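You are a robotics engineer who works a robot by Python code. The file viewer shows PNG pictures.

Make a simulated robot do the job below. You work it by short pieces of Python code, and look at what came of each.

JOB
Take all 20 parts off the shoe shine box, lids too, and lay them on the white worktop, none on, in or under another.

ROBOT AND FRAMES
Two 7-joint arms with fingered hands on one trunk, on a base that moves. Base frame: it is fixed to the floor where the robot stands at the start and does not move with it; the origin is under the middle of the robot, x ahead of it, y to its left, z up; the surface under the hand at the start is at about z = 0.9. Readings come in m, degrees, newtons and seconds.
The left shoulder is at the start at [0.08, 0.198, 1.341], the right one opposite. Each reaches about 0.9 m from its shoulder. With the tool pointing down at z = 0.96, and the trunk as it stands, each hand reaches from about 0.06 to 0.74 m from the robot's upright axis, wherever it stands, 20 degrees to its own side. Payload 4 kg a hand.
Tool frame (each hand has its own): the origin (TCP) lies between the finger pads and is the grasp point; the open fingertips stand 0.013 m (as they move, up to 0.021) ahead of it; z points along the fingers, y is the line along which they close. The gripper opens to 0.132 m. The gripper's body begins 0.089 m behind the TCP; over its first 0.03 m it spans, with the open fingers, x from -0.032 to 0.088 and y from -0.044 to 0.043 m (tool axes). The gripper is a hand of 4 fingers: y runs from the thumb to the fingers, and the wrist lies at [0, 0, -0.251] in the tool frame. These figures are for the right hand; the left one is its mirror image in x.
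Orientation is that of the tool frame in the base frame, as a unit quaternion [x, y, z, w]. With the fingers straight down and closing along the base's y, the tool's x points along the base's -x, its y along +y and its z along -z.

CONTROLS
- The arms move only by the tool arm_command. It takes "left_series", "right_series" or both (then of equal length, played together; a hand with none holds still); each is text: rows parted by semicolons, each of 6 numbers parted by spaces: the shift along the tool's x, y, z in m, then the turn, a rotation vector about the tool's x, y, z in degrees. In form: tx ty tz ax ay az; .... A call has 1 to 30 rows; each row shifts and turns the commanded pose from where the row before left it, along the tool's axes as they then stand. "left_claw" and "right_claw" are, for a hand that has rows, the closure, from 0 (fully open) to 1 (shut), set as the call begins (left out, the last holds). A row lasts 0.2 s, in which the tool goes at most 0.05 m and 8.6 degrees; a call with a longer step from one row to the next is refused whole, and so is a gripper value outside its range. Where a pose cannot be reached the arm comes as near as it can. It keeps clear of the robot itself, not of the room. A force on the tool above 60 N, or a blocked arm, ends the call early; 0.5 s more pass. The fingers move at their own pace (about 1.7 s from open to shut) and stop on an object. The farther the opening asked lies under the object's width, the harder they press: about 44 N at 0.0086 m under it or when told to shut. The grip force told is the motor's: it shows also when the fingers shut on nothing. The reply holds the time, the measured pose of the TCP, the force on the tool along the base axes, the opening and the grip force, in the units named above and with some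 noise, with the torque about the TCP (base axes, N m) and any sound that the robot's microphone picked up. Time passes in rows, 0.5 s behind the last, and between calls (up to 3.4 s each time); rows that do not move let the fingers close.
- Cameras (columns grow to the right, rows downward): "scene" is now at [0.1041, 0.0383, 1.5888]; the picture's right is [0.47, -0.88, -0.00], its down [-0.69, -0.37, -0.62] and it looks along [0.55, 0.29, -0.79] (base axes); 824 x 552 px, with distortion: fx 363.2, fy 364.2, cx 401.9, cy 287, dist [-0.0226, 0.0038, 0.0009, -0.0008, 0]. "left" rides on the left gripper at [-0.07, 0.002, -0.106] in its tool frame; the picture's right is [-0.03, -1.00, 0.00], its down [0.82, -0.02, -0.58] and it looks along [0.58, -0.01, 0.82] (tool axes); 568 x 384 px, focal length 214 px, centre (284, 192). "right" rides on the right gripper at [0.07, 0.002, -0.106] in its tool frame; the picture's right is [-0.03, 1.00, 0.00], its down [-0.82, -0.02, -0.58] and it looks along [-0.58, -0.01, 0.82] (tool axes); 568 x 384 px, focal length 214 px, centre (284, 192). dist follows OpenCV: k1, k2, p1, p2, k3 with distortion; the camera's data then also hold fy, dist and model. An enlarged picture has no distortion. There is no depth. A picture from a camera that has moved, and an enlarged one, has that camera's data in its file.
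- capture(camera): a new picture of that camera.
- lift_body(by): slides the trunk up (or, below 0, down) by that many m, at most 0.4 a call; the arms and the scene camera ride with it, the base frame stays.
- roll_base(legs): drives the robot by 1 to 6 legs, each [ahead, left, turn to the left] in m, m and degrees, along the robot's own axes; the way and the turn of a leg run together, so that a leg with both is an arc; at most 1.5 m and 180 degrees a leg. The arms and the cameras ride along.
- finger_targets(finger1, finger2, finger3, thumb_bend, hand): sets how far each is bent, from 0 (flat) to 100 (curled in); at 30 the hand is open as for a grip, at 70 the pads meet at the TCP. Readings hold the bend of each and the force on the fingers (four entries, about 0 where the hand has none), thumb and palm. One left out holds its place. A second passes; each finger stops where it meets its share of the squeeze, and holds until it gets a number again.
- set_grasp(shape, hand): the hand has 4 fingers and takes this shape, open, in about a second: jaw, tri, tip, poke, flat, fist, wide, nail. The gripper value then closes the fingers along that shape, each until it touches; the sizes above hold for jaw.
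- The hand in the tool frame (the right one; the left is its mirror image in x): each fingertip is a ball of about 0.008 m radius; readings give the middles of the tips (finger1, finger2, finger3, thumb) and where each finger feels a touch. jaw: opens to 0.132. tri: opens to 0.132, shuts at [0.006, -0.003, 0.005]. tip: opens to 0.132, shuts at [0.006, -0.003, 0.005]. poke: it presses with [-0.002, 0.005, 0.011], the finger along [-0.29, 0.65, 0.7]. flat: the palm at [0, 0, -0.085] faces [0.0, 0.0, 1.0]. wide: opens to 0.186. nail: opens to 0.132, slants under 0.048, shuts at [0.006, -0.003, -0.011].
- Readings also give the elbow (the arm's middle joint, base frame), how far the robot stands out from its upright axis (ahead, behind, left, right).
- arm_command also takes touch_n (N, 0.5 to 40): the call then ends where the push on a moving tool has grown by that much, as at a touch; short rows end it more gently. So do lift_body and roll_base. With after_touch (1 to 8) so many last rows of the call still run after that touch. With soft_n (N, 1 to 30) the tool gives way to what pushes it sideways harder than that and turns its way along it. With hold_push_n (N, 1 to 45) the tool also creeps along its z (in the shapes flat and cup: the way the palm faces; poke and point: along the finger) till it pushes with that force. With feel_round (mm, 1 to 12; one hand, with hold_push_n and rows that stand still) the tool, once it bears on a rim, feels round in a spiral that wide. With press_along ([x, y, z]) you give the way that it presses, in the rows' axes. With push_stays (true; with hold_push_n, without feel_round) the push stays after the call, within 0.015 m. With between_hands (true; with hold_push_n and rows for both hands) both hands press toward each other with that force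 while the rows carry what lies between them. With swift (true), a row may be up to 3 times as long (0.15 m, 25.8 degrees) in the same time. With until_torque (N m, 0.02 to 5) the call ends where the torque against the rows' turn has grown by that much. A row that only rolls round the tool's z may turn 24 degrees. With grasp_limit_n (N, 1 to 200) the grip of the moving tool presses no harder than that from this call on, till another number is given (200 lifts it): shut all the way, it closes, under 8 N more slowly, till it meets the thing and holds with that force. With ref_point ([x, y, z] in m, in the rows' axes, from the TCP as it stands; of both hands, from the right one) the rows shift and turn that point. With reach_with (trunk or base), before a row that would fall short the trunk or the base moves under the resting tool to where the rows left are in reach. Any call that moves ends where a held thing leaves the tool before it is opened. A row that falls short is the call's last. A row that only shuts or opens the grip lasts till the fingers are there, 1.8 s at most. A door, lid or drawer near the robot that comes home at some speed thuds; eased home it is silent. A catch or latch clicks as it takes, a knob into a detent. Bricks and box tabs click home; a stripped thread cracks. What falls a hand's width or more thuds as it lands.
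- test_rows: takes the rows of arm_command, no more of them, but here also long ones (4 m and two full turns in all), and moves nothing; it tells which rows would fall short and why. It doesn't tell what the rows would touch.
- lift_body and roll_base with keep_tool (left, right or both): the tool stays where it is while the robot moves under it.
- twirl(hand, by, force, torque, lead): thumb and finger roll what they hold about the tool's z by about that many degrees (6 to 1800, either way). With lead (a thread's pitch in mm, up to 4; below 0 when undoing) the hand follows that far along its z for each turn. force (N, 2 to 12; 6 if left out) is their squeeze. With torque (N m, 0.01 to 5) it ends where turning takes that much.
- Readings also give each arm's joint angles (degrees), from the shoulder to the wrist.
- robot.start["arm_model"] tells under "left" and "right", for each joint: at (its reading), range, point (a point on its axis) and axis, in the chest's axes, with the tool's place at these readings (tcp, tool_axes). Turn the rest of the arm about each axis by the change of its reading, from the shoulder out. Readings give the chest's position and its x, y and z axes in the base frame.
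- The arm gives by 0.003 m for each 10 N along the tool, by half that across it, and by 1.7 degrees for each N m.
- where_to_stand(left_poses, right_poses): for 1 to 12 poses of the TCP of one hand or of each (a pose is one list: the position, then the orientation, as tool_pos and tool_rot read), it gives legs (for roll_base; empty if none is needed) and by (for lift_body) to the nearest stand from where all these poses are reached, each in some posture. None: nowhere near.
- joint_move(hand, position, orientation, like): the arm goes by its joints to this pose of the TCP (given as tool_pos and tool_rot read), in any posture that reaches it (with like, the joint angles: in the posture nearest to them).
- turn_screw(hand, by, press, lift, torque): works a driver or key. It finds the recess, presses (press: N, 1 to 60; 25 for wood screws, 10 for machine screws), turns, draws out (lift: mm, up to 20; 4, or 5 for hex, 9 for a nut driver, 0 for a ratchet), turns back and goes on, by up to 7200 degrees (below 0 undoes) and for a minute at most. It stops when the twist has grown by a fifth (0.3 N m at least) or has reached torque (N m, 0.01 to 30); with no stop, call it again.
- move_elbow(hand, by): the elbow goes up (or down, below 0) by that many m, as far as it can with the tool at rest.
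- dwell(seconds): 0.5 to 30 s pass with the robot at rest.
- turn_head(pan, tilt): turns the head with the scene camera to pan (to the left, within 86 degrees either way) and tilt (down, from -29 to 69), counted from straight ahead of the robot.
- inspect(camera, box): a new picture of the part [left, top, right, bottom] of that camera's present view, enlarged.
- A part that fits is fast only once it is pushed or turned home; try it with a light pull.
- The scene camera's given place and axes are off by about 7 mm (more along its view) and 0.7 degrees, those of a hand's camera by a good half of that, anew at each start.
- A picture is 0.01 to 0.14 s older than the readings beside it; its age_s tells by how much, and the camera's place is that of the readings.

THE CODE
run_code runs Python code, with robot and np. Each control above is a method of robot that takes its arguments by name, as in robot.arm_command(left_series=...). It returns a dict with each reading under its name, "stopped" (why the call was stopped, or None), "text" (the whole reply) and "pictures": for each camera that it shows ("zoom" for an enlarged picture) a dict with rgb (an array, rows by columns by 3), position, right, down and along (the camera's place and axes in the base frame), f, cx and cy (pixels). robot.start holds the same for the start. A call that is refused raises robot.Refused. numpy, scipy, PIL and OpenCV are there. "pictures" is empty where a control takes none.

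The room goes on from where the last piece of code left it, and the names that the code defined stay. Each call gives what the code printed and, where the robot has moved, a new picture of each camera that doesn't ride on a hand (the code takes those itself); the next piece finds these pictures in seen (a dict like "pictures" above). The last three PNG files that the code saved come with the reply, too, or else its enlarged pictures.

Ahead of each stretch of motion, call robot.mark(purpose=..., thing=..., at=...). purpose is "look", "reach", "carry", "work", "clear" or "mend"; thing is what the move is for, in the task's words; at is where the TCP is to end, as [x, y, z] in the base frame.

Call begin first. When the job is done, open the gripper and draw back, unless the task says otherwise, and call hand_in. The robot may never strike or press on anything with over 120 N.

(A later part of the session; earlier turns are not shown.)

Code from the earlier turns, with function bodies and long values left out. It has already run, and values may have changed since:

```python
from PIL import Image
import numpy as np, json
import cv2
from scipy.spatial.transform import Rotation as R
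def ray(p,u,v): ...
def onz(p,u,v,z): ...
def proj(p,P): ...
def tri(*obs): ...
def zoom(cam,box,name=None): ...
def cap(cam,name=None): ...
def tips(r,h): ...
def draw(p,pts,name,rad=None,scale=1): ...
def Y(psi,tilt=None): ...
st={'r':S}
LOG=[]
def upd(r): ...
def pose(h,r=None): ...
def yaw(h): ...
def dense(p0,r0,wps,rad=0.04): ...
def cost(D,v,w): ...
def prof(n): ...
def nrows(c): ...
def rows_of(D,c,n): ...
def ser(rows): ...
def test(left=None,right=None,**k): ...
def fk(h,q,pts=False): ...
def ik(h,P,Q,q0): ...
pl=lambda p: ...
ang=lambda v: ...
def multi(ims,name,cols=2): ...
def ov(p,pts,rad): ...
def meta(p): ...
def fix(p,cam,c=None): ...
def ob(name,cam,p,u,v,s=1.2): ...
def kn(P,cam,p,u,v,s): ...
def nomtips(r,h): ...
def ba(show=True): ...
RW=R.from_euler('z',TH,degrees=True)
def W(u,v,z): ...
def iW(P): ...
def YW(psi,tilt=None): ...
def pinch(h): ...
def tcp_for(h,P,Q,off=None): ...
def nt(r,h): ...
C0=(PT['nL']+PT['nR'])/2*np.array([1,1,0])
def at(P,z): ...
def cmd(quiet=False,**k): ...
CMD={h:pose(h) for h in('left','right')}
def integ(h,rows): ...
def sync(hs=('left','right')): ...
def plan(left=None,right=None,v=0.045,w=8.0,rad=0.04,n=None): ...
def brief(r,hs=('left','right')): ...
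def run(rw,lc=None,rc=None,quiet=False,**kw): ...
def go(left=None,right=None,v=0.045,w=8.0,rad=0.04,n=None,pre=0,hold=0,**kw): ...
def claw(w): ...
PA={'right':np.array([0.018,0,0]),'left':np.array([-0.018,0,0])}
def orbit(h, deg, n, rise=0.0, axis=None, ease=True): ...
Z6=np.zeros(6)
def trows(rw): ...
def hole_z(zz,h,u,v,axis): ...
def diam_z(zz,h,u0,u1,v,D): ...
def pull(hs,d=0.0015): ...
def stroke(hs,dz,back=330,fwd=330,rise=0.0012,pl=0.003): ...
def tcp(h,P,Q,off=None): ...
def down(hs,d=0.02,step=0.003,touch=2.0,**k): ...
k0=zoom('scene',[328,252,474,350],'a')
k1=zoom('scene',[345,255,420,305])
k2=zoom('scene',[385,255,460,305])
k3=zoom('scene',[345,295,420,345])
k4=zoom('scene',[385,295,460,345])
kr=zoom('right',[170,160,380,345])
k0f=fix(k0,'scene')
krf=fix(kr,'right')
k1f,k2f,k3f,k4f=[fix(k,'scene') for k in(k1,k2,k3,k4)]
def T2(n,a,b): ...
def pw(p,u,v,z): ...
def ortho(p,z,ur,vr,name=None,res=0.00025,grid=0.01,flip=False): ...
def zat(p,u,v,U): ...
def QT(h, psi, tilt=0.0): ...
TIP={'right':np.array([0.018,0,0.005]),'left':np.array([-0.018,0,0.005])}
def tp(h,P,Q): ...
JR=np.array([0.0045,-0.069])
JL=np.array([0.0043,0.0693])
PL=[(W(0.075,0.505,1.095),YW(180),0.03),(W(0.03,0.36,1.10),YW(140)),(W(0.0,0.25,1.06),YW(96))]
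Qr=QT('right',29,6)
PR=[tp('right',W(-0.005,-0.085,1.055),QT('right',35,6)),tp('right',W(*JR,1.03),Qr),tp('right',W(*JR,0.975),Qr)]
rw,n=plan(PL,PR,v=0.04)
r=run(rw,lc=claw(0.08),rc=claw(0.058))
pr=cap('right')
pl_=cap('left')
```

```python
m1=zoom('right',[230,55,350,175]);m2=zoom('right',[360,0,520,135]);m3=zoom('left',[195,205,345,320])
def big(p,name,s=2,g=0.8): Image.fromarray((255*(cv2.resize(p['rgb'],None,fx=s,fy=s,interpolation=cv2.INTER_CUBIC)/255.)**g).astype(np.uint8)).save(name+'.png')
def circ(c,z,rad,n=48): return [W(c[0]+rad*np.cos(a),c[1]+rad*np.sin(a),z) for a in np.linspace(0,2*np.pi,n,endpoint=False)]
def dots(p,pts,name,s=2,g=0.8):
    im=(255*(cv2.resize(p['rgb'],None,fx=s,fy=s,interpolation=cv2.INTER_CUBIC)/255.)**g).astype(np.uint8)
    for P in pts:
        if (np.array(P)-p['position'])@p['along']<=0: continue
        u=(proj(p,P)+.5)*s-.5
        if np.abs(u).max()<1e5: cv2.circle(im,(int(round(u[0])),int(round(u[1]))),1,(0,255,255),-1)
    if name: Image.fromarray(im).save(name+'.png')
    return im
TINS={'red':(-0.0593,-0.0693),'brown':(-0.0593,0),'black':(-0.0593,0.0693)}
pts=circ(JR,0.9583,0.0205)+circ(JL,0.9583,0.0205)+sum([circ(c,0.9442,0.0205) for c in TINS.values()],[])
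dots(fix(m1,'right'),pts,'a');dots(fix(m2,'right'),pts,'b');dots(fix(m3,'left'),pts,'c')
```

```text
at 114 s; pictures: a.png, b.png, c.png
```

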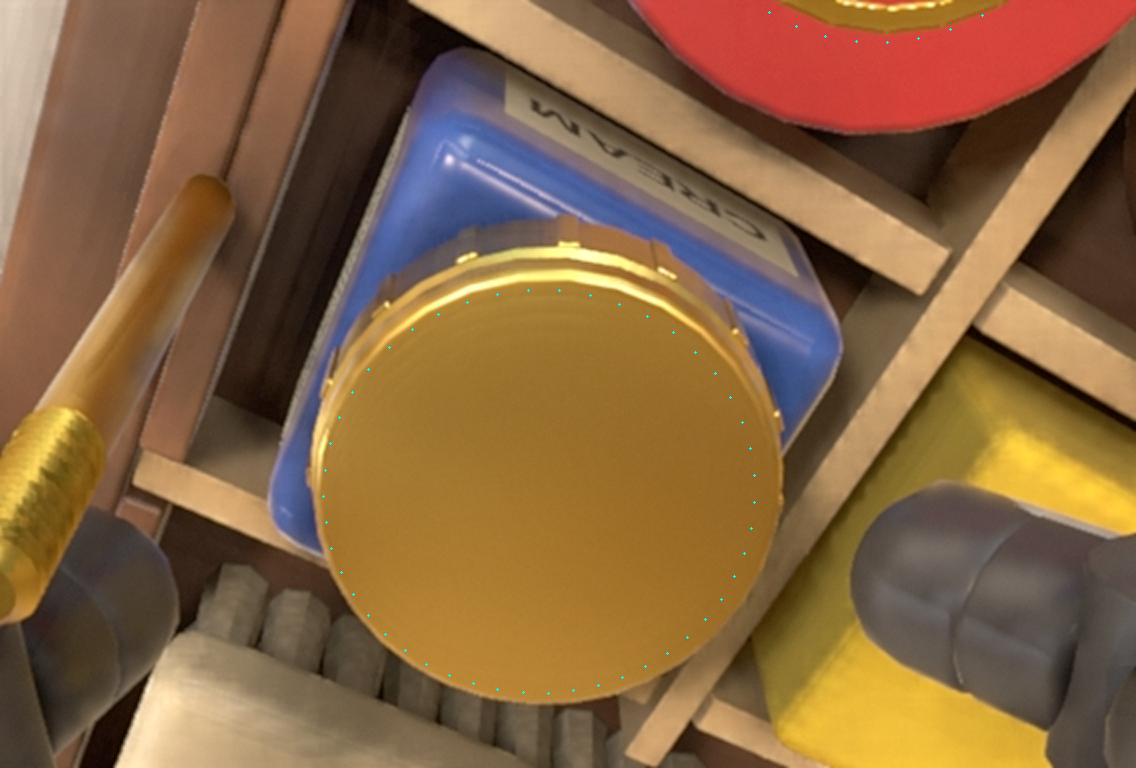

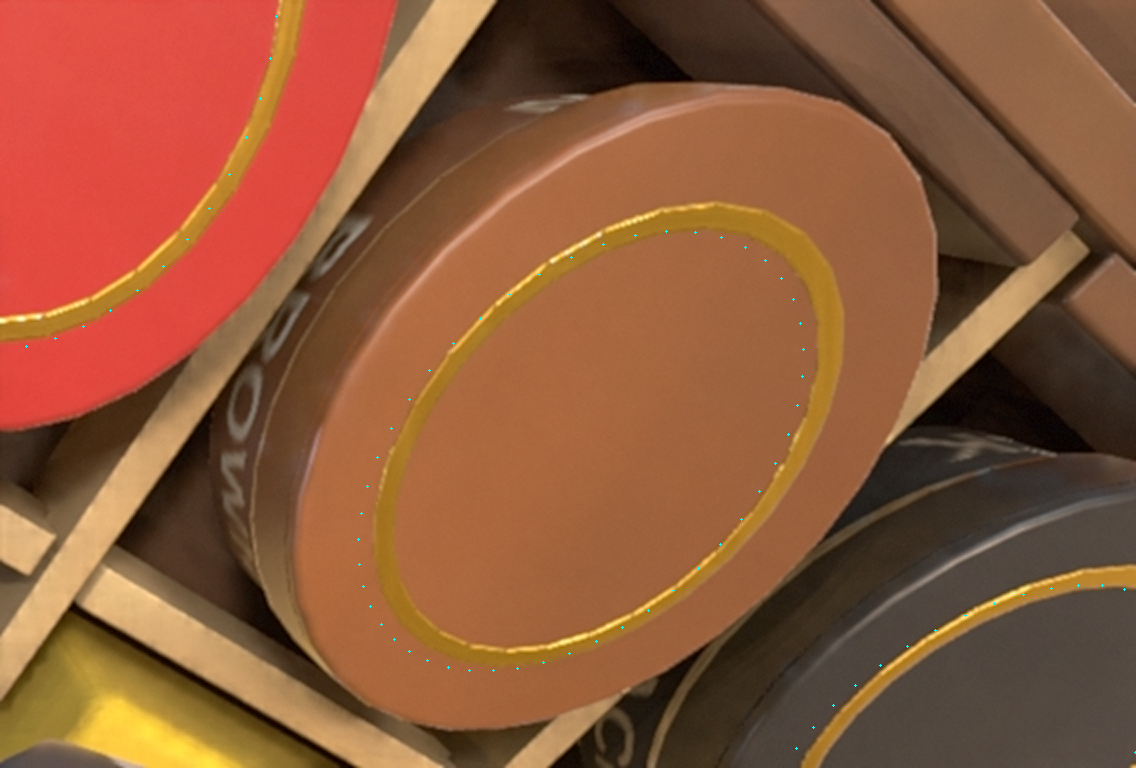

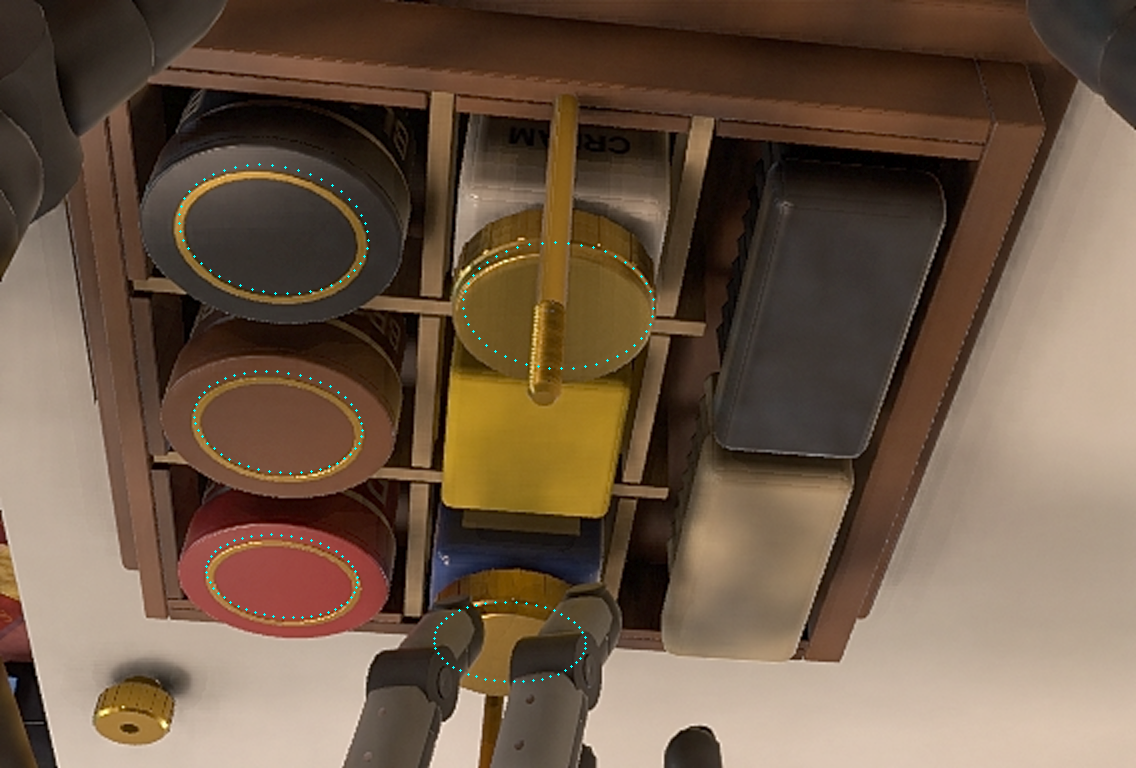

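```python
JR=np.array([0.0040,-0.0685])
r=go(right=[tp('right',W(*JR,0.9555),Qr)],v=0.005,touch_n=3)
if not r['stopped']:
    robot.mark(purpose='work',thing='unscrew the cap of the blue jar',at=list(CMD['right'][0]))
    r=run({'right':[Z6]*9},rc=1,grasp_limit_n=30)
m1=zoom('right',[200,70,370,210]);big(m1,'a')
```

```text
t 115.1 stopped: None
  right W [ 0.0196 -0.0598  0.96  ] err [ 0.3  0.4 -2.4] yawW 28.5 z [ 0.091  0.048 -0.995] F [-1.6, -0.2, 0.2] M [0.02, -0.01, -0.01] 
     w 0.0576 gf 0.1 ff [0.0, 0.0, 0.0, 0.1, 0.0, 0.0] j [-15.5, 8.4, 32.8, 64.6, 137.9, 124.2, 34.3]
t 117.8 stopped: None
  right W [ 0.0195 -0.0602  0.963 ] err [ 0.3 -0.   0.6] yawW 28.7 z [ 0.091  0.05  -0.995] F [0.4, 0.2, 3.5] M [-0.01, 0.05, -0.04] 
     w 0.0286 gf 7.1 ff [3.8, 0.0, 0.1, 0.0, 3.1, 0.0] j [-15.5, 8.5, 33.0, 64.5, 137.8, 124.4, 34.2]
  * left_mean force [-0.07, 0.06, -0.08]
  * right_mean force [0.09, -0.05, 0.71]
  * right_touch [[0.0214, 0.0268, 0.0107], None, None, [0.0187, -0.0223, 0.0065]]
at 118 s; pictures: scene, a.png
```

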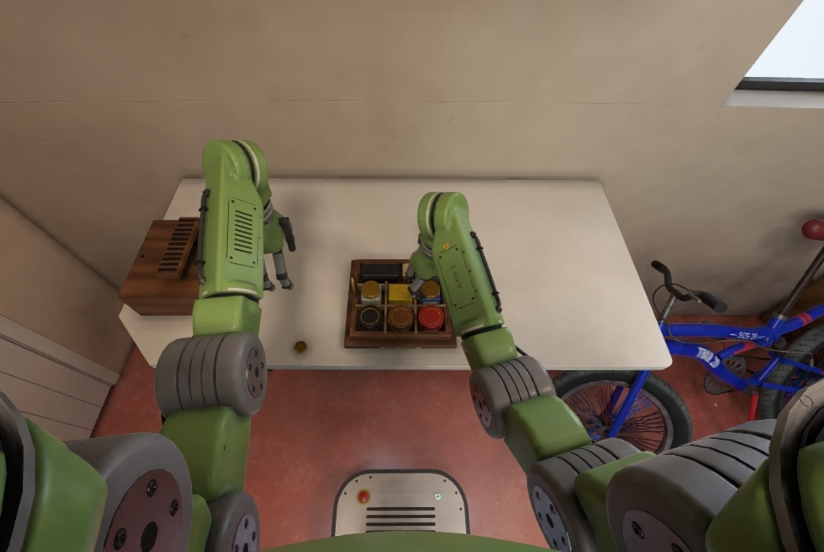

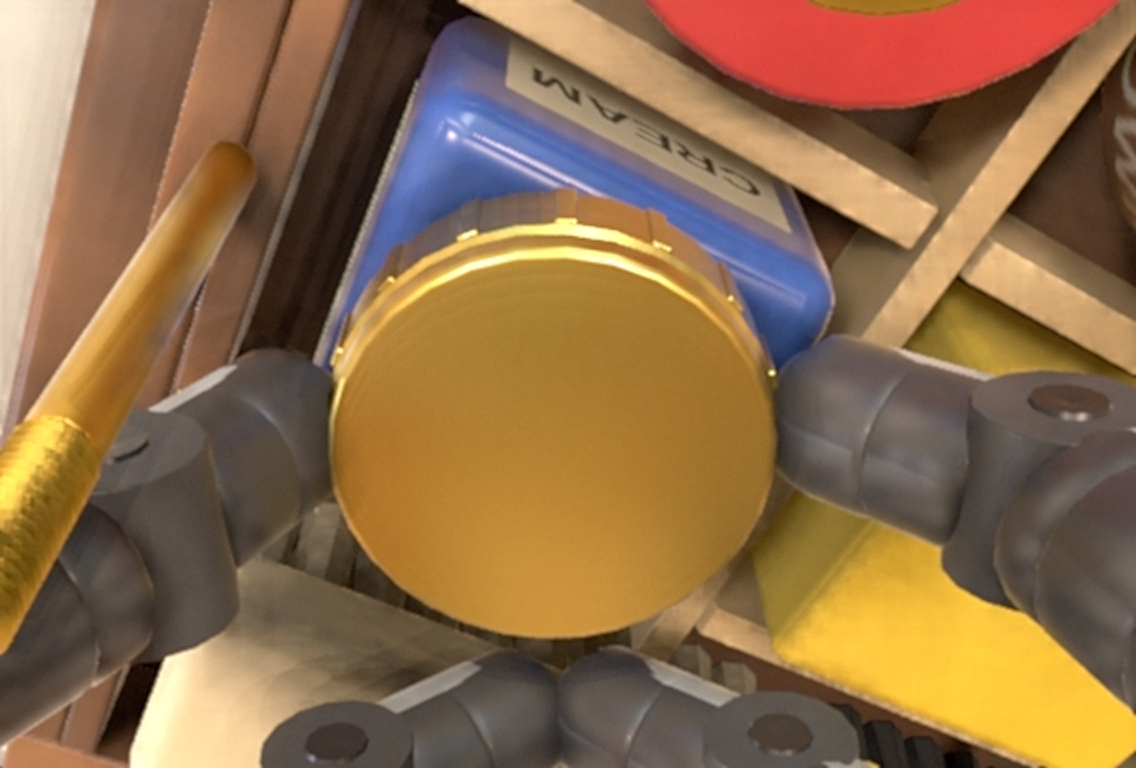

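```python
PA['right']=TIP['right'].copy();PA['left']=TIP['left'].copy()
rw={'right':[np.array([0,0,-0.0006,0,0,0]),Z6]+orbit('right',30,7,0.0004)}
r=run(rw,until_torque=0.5)
m2=zoom('right',[200,70,370,210]);big(m2,'a')
```

```text
t 120.2 stopped: stopped in row 9 (right hand): the torque grew by the amount asked; the commanded pose is now the measured one
  right W [ 0.0149 -0.0534  0.9654] err [1.9 0.6 2. ] yawW 54.0 z [ 0.059  0.093 -0.994] F [0.5, 3.7, 1.6] M [0.17, 0.07, -1.6] 
     w 0.0225 gf 25.6 ff [35.1, 0.1, 0.0, 0.0, 34.0, 0.1] j [-15.0, 8.0, 35.7, 61.8, 140.2, 125.5, 8.2]
  * right_touch [[0.0237, 0.0294, 0.016], None, None, [0.0187, -0.0263, 0.0118]]
  * stopped in row 9 (right hand) the torque grew by the amount asked; the commanded pose is now the measured one
at 120 s; pictures: scene, a.png
```

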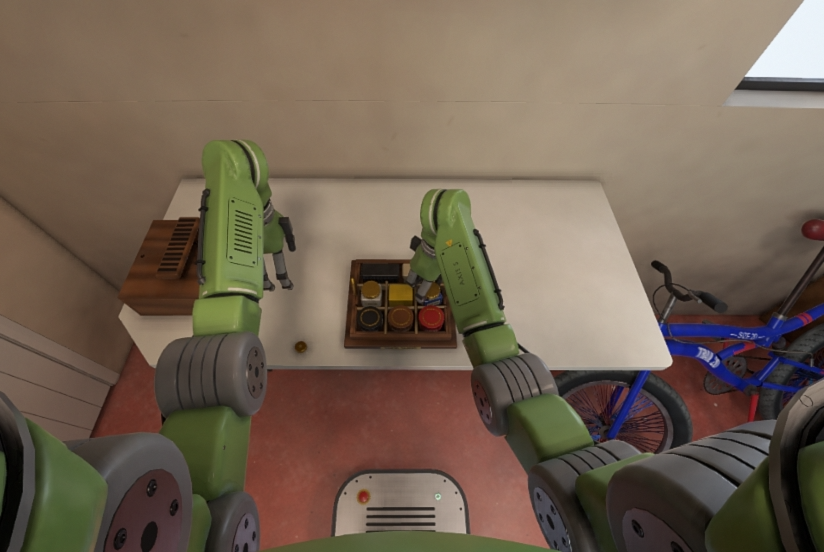

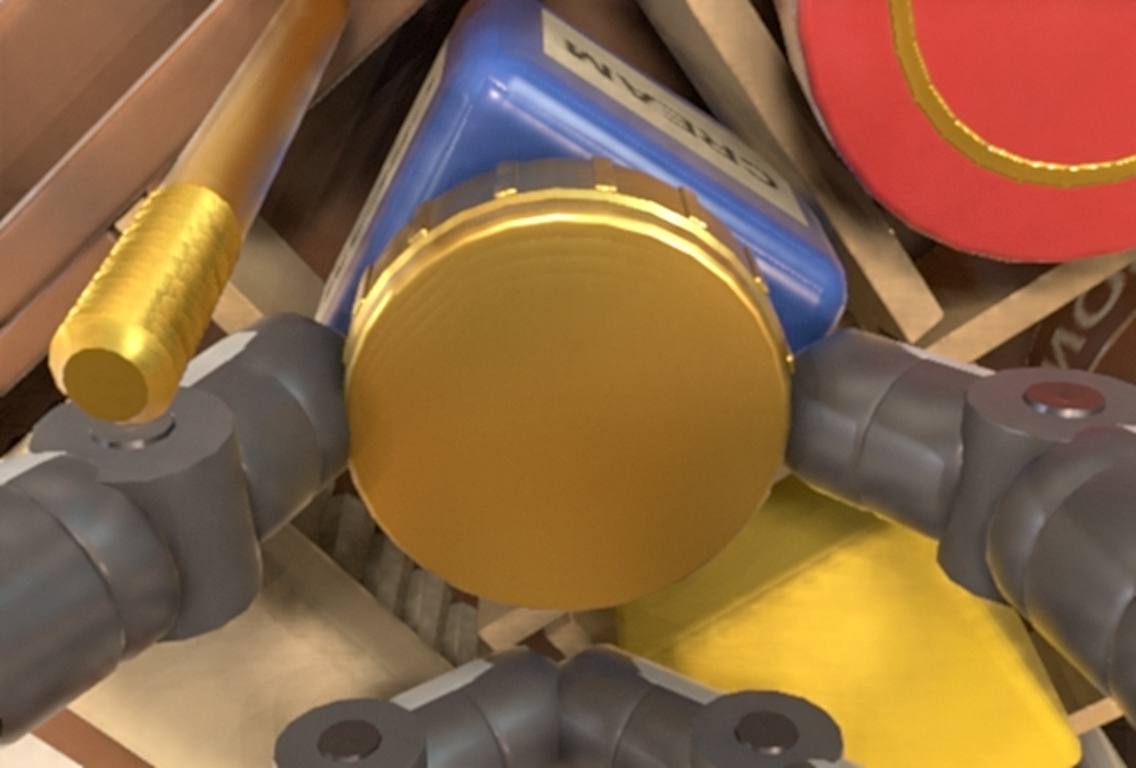

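```python
r=st['r'];print(r['right_fingertips'],r['right_bend'])
print([iW(P) for P in tips(r,'right')])
p,q=pose('right');print([iW(p+q.apply(t)) for t in r['right_touch'] if t])
print(LOG[-2]['right_fingertips'],LOG[-2]['right_bend'])
m3=zoom('left',[225,270,305,330]);big(m3,'a')
k5=zoom('scene',[390,262,470,316],'b')
```

```text
[[0.0179, 0.0303, 0.0065], [-0.0183, 0.0043, 0.0048], [-0.0175, -0.0047, 0.0045], [0.0217, -0.0253, 0.0055]] [57.0, 71.0, 71.0, 59.0]
[array([-0.0197, -0.0494,  0.9572]), array([ 0.0224, -0.0357,  0.9627]), array([ 0.0292, -0.0417,  0.9628]), array([ 0.023 , -0.0852,  0.9574])]
[array([-0.0218, -0.0537,  0.9471]), array([ 0.0259, -0.0828,  0.9514])]
[[0.018, 0.0292, 0.0033], [-0.0177, 0.0063, 0.0044], [-0.0189, -0.0062, 0.0042], [0.0192, -0.0265, 0.0035]] [57.0, 71.0, 71.0, 57.0]
at 120 s; pictures: a.png, b.png
```

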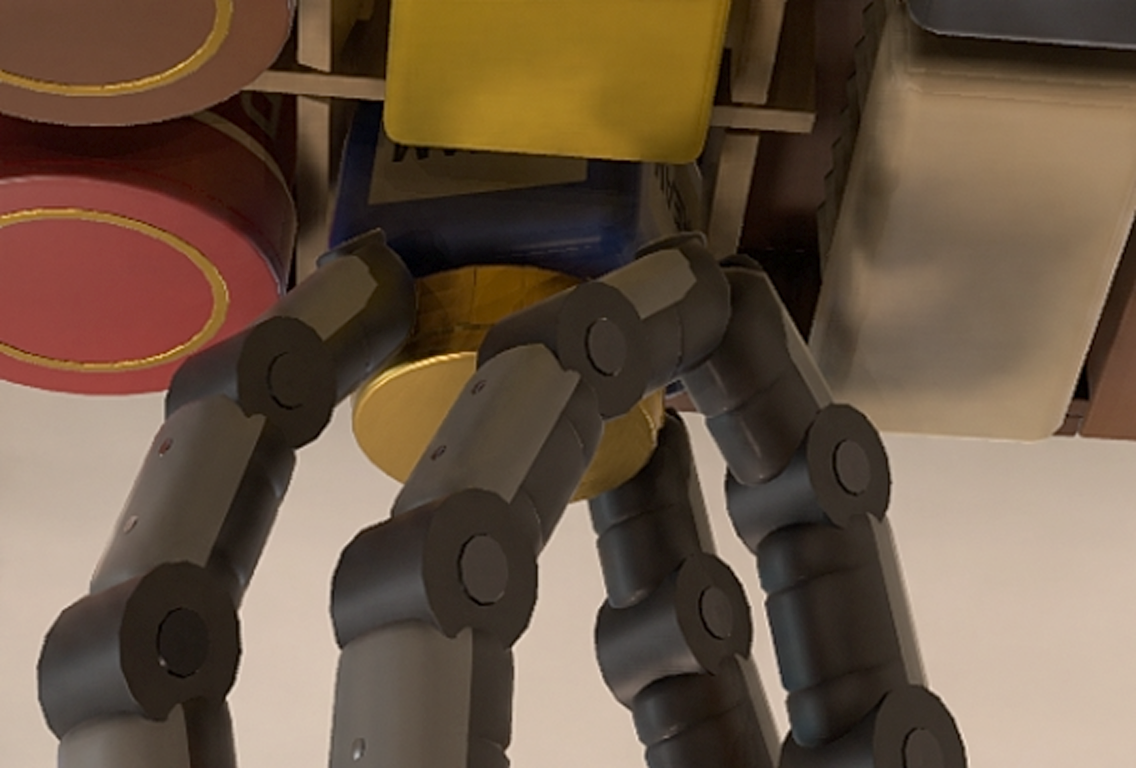

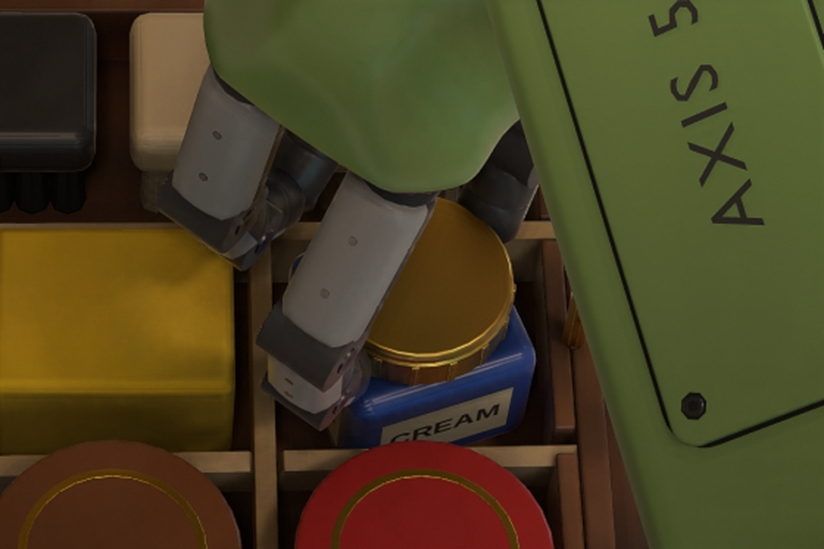

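```python
f3=fix(m3,'left');T=tips(r,'right')
im=dots(f3,circ((0.003,-0.0685),0.9605,0.022)+circ((0.003,-0.0685),0.9475,0.022),None)
for P in T:
    u=(proj(f3,P)+.5)*2-.5;d=(P-f3['position'])@f3['along'];cv2.circle(im,(int(u[0]),int(u[1])),int(2*f3['f']*0.008/d),(255,0,0),1)
Image.fromarray(im).save('a.png')
f2=fix(m2,'right')
im=dots(f2,circ((0.003,-0.0685),0.9605,0.021)+circ((0.003,-0.0685),0.9475,0.022),None)
for P in T:
    u=(proj(f2,P)+.5)*2-.5;d=(P-f2['position'])@f2['along'];cv2.circle(im,(int(u[0]),int(u[1])),int(2*f2['f']*0.008/d),(255,0,0),1)
Image.fromarray(im).save('b.png')
```

```text
at 120 s; pictures: a.png, b.png
```

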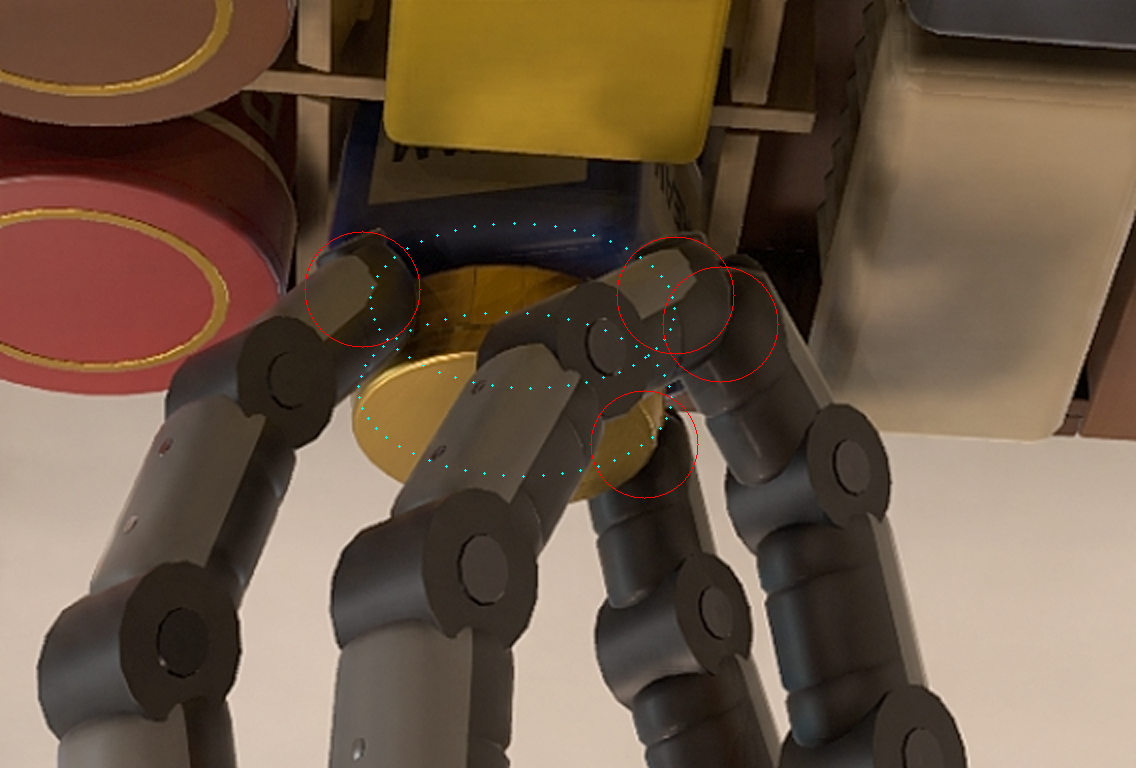

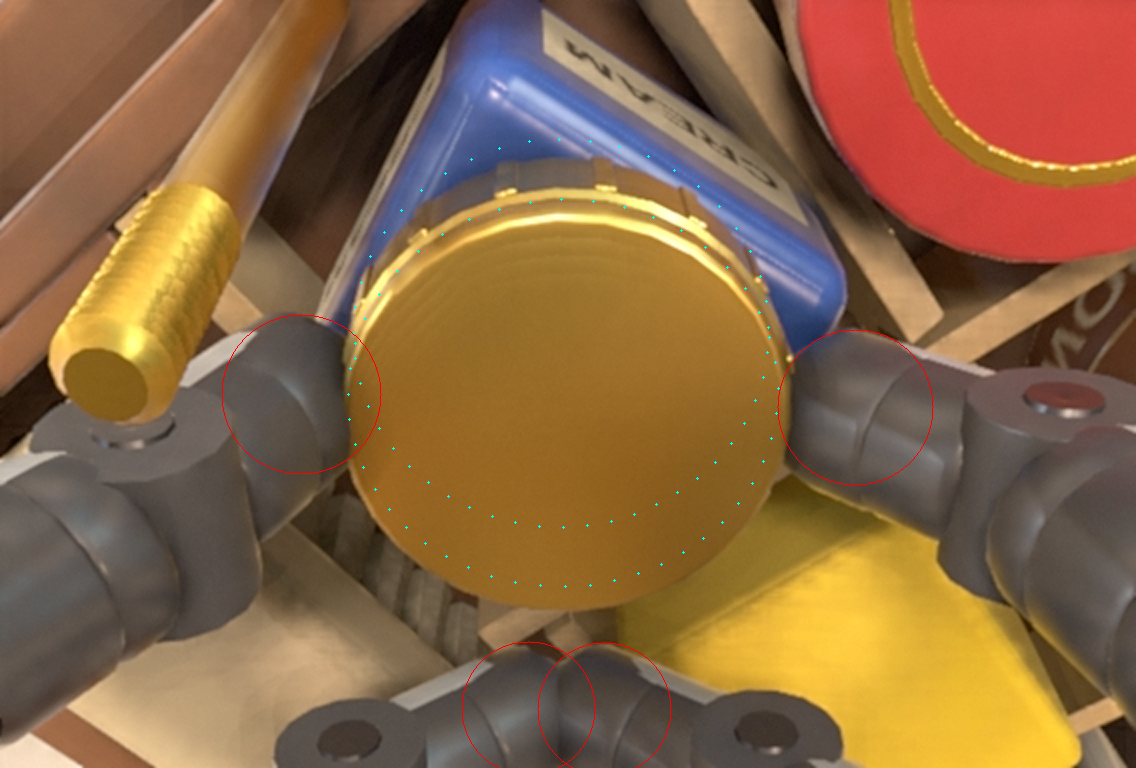

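```python
robot.mark(purpose='mend',thing='cap of the blue jar: grip it clear of the jar',at=list(tp('right',W(*JR,0.9585),Qr)[0]))
r=run({'right':orbit('right',-10,3,-0.005)},quiet=True);print(r['right_contact_force'],r['right_moment'])
JR=np.array([0.0035,-0.0685])
r=go(right=[tp('right',W(*JR,0.9585),QT('right',27,6))],pre=2,hold=3,rc=claw(0.054),v=0.005,w=7)
print([iW(P) for P in tips(r,'right')])
m3=zoom('left',[225,270,305,330]);m2=zoom('right',[200,70,370,210])
def both(p,cam,pts,T,name):
    f=fix(p,cam);im=dots(f,pts,None)
    for P in T:
        d=(P-f['position'])@f['along']
        if d<=0: continue
        u=(proj(f,P)+.5)*2-.5
        if np.abs(u).max()<1e4: cv2.circle(im,(int(u[0]),int(u[1])),int(2*f['f']*0.008/d),(255,0,0),1)
    Image.fromarray(im).save(name+'.png')
pts=circ(JR,0.9615,0.021)+circ(JR,0.948,0.022)
both(m3,'left',pts,tips(r,'right'),'a');both(m2,'right',pts,tips(r,'right'),'b')
```

```text
[2.5, 1.2, 5.2] [-0.21, -0.01, -0.24]
t 126.2 stopped: None
  right W [ 0.0183 -0.0588  0.9648] err [-1.   1.7 -0.6] yawW 29.5 z [ 0.089  0.048 -0.995] F [-0.2, -0.3, 0.5] M [0.01, -0.02, 0.04] 
     w 0.0544 gf 0.1 ff [0.1, 0.0, 0.0, 0.0, 0.0, 0.1] j [-15.7, 8.5, 32.9, 64.7, 137.4, 125.0, 33.1]
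  * left_mean force [0.11, 0.04, -0.49]
  * right_mean force [0.18, 0.13, -0.15]
[array([-0.0145, -0.0371,  0.9575]), array([ 0.0175, -0.0194,  0.9619]), array([ 0.0519, -0.0802,  0.9613]), array([ 0.0197, -0.0982,  0.9577])]
at 126 s; pictures: scene, a.png, b.png
```

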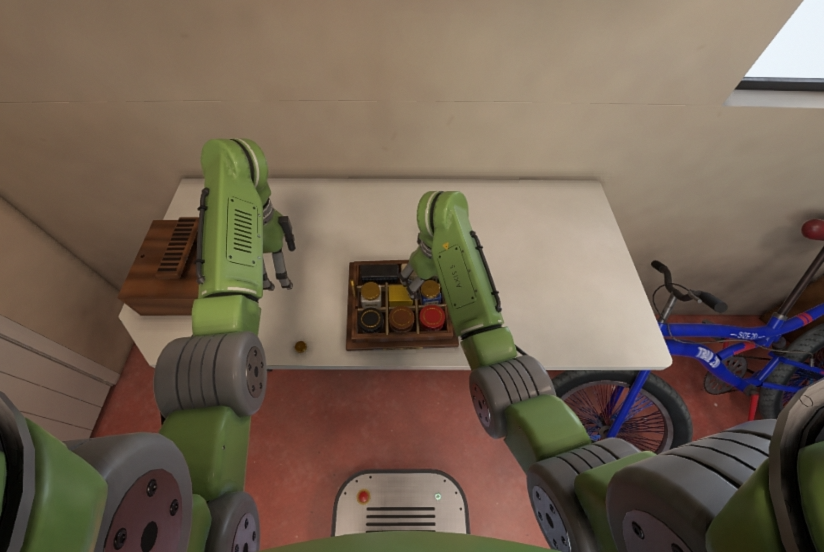

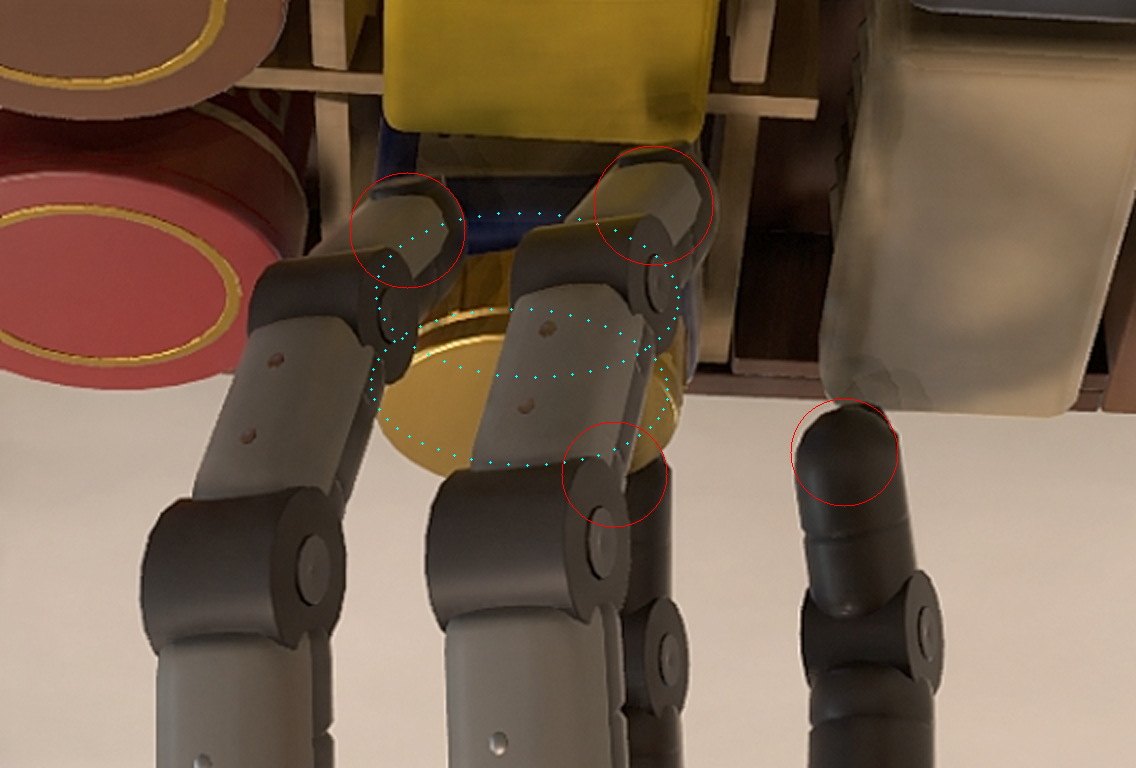

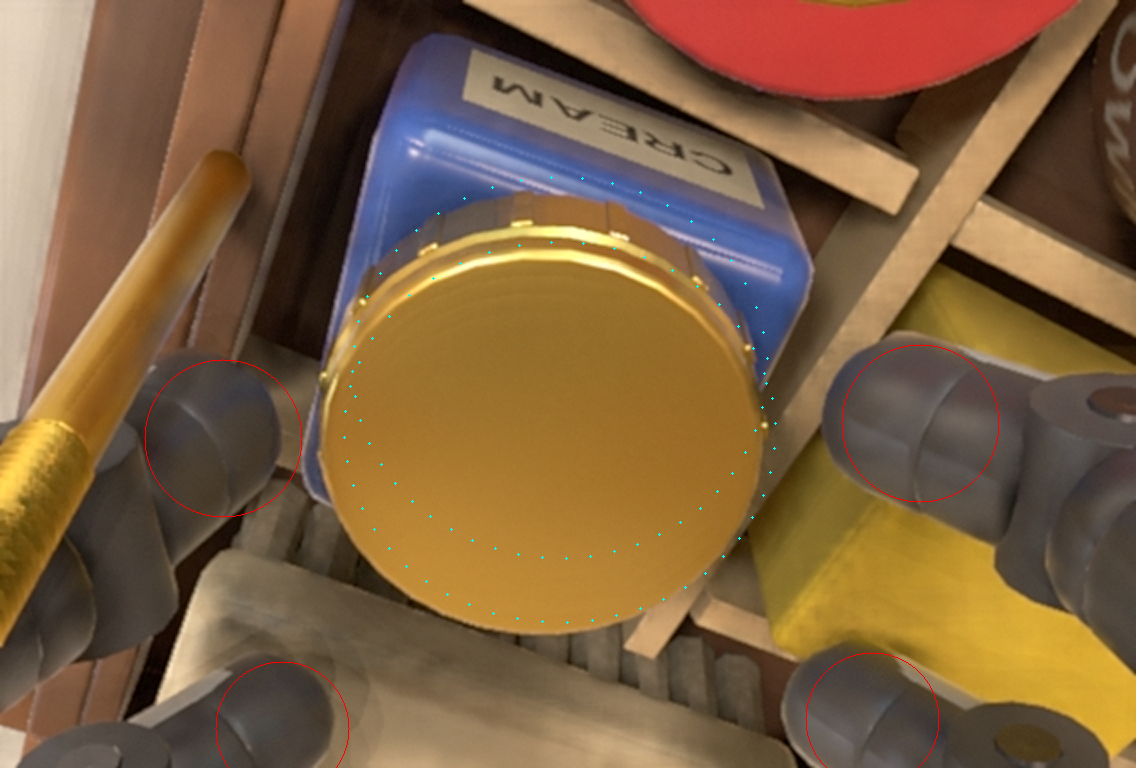

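```python
mA=zoom('left',[195,205,345,320]);big(mA,'a')
k0=zoom('scene',[328,252,474,350]);k0f=fix(k0,'scene');ortho(k0f,0.9325,(-0.125,0.125),(-0.135,0.135),'b')
```

```text
at 126 s; pictures: a.png, b.png
```

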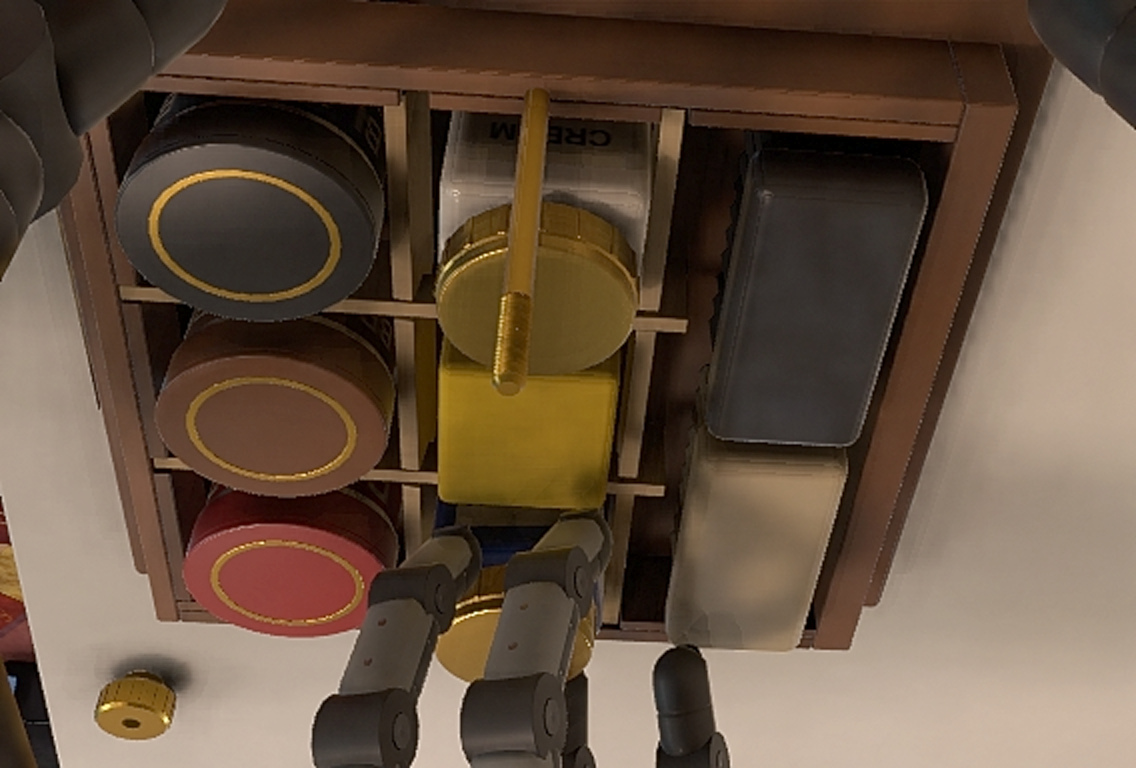

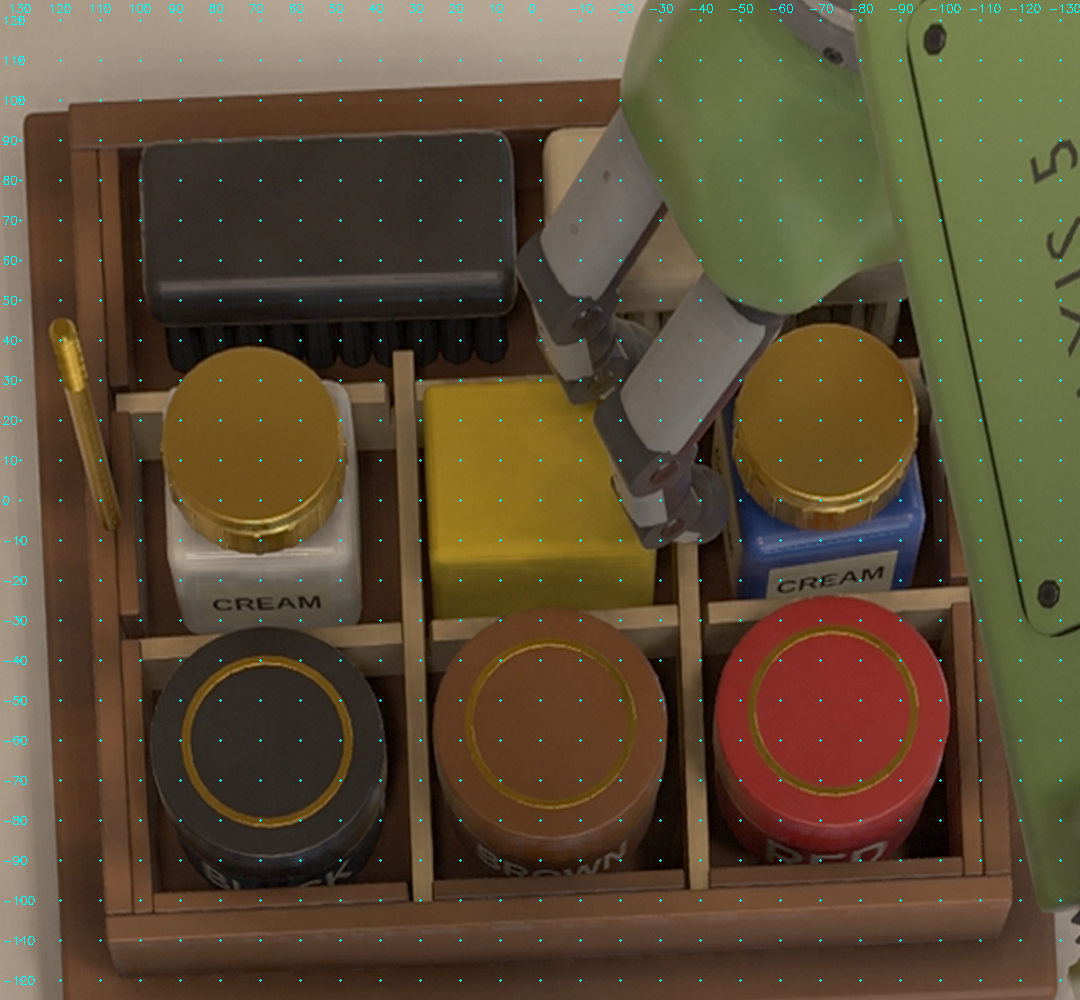

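```python
robot.mark(purpose='work',thing='unscrew the cap of the blue jar',at=list(CMD['right'][0]))
def tw(h):
    r=st['r'];p,q=pose(h);return [None if t is None else iW(p+q.apply(t)) for t in r.get(h+'_touch',[])]
r=run({'right':[np.array([0,0,-0.0017,0,0,0])]+[Z6]*11},rc=1,grasp_limit_n=20)
print(tw('right'),[iW(P) for P in tips(r,'right')])
```

```text
t 129.0 stopped: None
  right W [ 0.0193 -0.0613  0.9655] err [ 0.6 -0.5 -1.5] yawW 29.5 z [ 0.091  0.048 -0.995] F [0.3, -0.1, 0.5] M [0.05, 0.0, 0.01] 
     w 0.0257 gf 9.5 ff [10.2, 0.1, 0.0, 0.1, 10.1, 0.0] j [-15.6, 8.4, 33.2, 64.8, 137.2, 125.3, 32.9]
  * left_mean force [-0.02, 0.01, -0.06]
  * right_mean force [-0.22, -0.03, 0.15]
  * right_touch [[0.0186, 0.0235, 0.0057], None, None, [0.0178, -0.0199, 0.0025]]
[array([-0.0078, -0.0496,  0.9579]), None, None, array([ 0.0139, -0.0872,  0.9612])] [array([-0.0091, -0.0457,  0.9584]), array([ 0.0325, -0.0476,  0.964 ]), array([ 0.0381, -0.0568,  0.9632]), array([ 0.0161, -0.0913,  0.9594])]
at 129 s; pictures: scene
```

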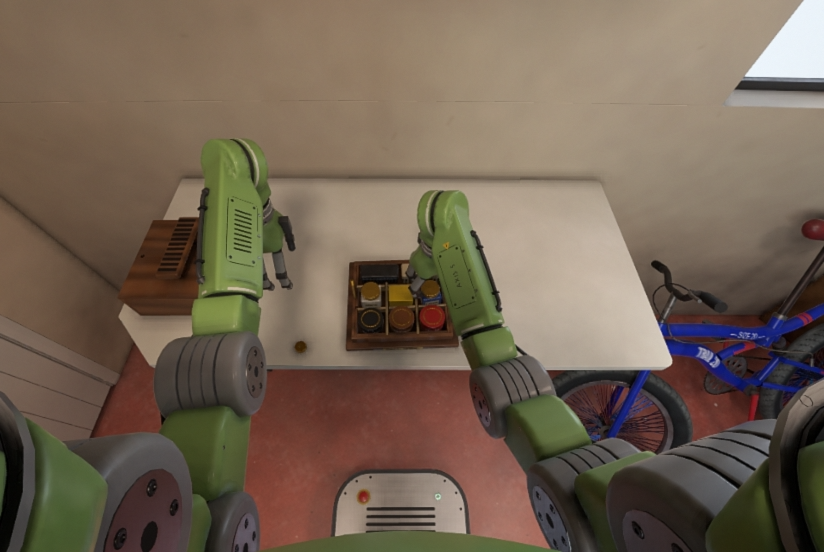

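```python
def turn_guard(h,deg,n,rise,lim=0.6):
    r=run({h:orbit(h,deg,n,rise,ease=False)},until_torque=lim)
    print(tw(h))
    if r['stopped'] and abs(r[h+'_moment'][2])>0.5:
        r=run({h:orbit(h,-4,1,0)})
    return r
r=turn_guard('right',36,12,0.0003)
m2=zoom('right',[200,70,370,210]);big(m2,'a')
```

```text
t 131.9 stopped: stopped in row 10 (right hand): the torque grew by the amount asked; the commanded pose is now the measured one
  right W [ 0.0156 -0.0526  0.968 ] err [4.2 1.2 0.7] yawW 55.5 z [ 0.052  0.092 -0.994] F [2.4, 3.9, -0.5] M [0.1, 0.0, -0.87] 
     w 0.023 gf 20.3 ff [25.4, 0.0, 0.1, 0.0, 23.0, 0.0] j [-15.0, 7.9, 36.0, 62.0, 139.7, 126.3, 6.4]
  * right_touch [[0.0224, 0.0285, 0.0131], None, None, [0.0186, -0.0259, 0.0125]]
  * stopped in row 10 (right hand) the torque grew by the amount asked; the commanded pose is now the measured one
[array([-0.0198, -0.0536,  0.9529]), None, None, array([ 0.0271, -0.0814,  0.9534])]
t 132.9 stopped: None
  right W [ 0.0165 -0.054   0.9682] err [ 0.  -0.7  0.2] yawW 51.2 z [ 0.061  0.087 -0.994] F [5.2, 2.0, -3.1] M [0.18, -0.06, -1.06] 
     w 0.0232 gf 20.5 ff [25.8, 0.1, 0.1, 0.0, 25.6, 0.0] j [-15.0, 7.7, 35.7, 62.8, 139.3, 126.4, 10.5]
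  * right_touch [[0.023, 0.028, 0.0151], None, None, [0.019, -0.0292, 0.0125]]
at 133 s; pictures: scene, a.png
```

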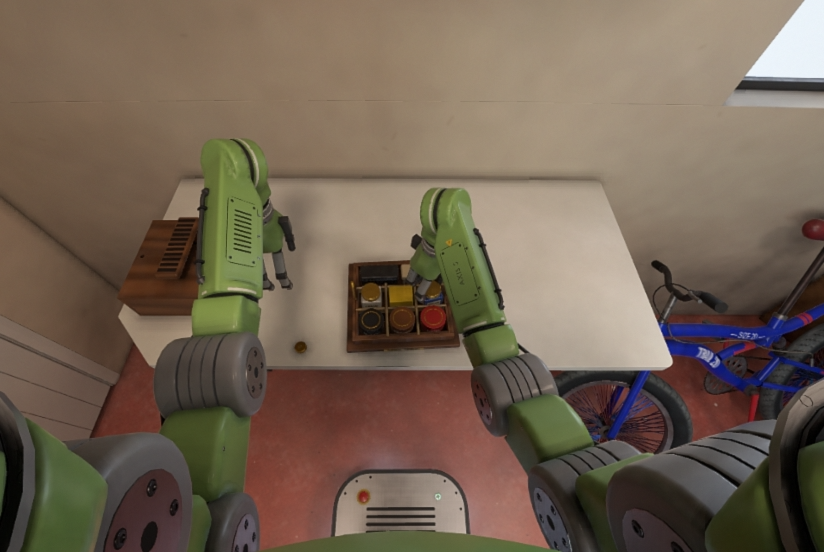

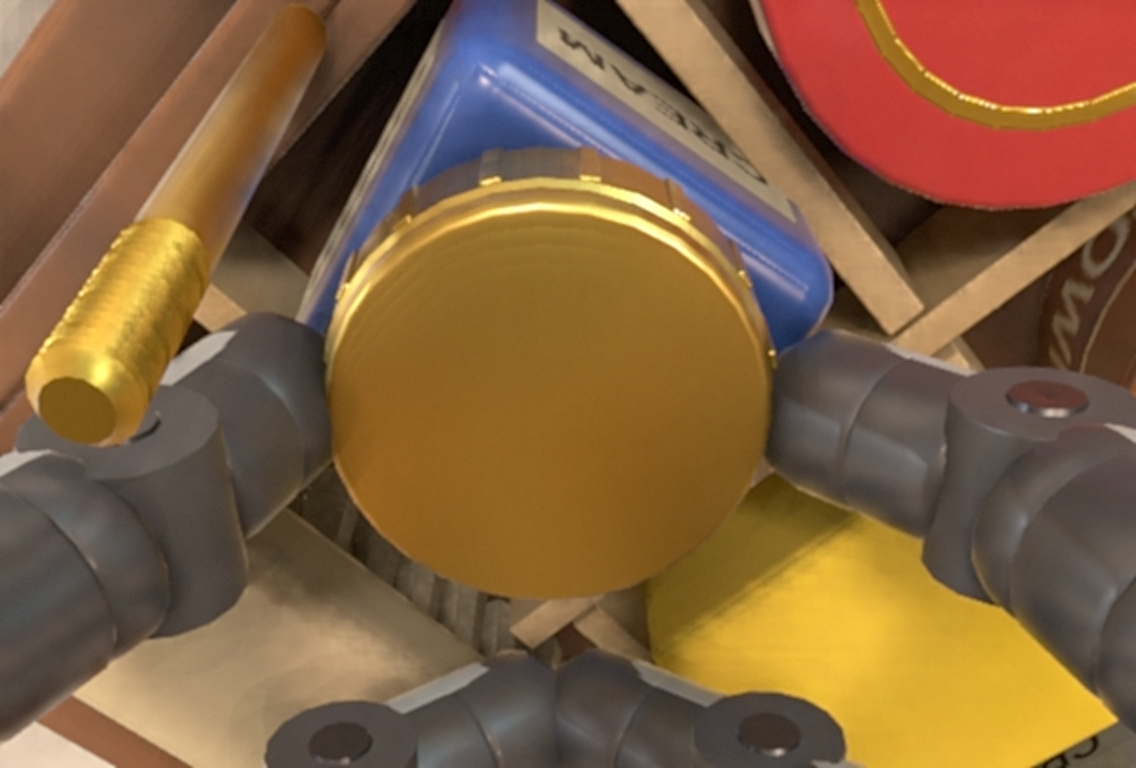

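```python
robot.mark(purpose='mend',thing='cap of the blue jar: pinch over the flat sides',at=list(CMD['right'][0]))
r=run({'right':orbit('right',-6,2,-0.004)},quiet=True);print(r['right_contact_force'],r['right_moment'])
sync(['right'])
c=iW(pose('right')[0]+pose('right')[1].apply(TIP['right']));print(c)
JR=c[:2].copy()
r=go(right=[tp('right',W(*JR,0.9595),QT('right',66,6)),tp('right',W(*JR,0.958),QT('right',90,6))],pre=2,hold=3,rc=claw(0.054),v=0.005,w=8)
m2=zoom('right',[200,70,370,210]);m3=zoom('left',[225,270,305,330])
pts=circ(JR,0.963,0.021)+circ(JR,0.9495,0.022)
both(m3,'left',pts,tips(r,'right'),'a');both(m2,'right',pts,tips(r,'right'),'b')
```

```text
[0.7, -1.1, 0.8] [0.02, 0.05, -0.05]
[ 0.0045 -0.0671  0.9597]
t 138.2 stopped: None
  right W [ 0.0019 -0.0505  0.9646] err [-2.5 -1.1 -0.3] yawW 90.3 z [-0.003  0.105 -0.994] F [0.4, -0.8, -1.0] M [0.02, 0.01, 0.03] 
     w 0.0537 gf 0.1 ff [0.3, 0.0, 0.1, 0.0, 0.0, 0.0] j [-14.8, 6.8, 39.8, 57.2, 140.1, 128.1, -29.5]
  * left_mean force [0.15, 0.09, -0.38]
  * right_mean force [0.27, 0.04, -0.36]
at 138 s; pictures: scene, a.png, b.png
```

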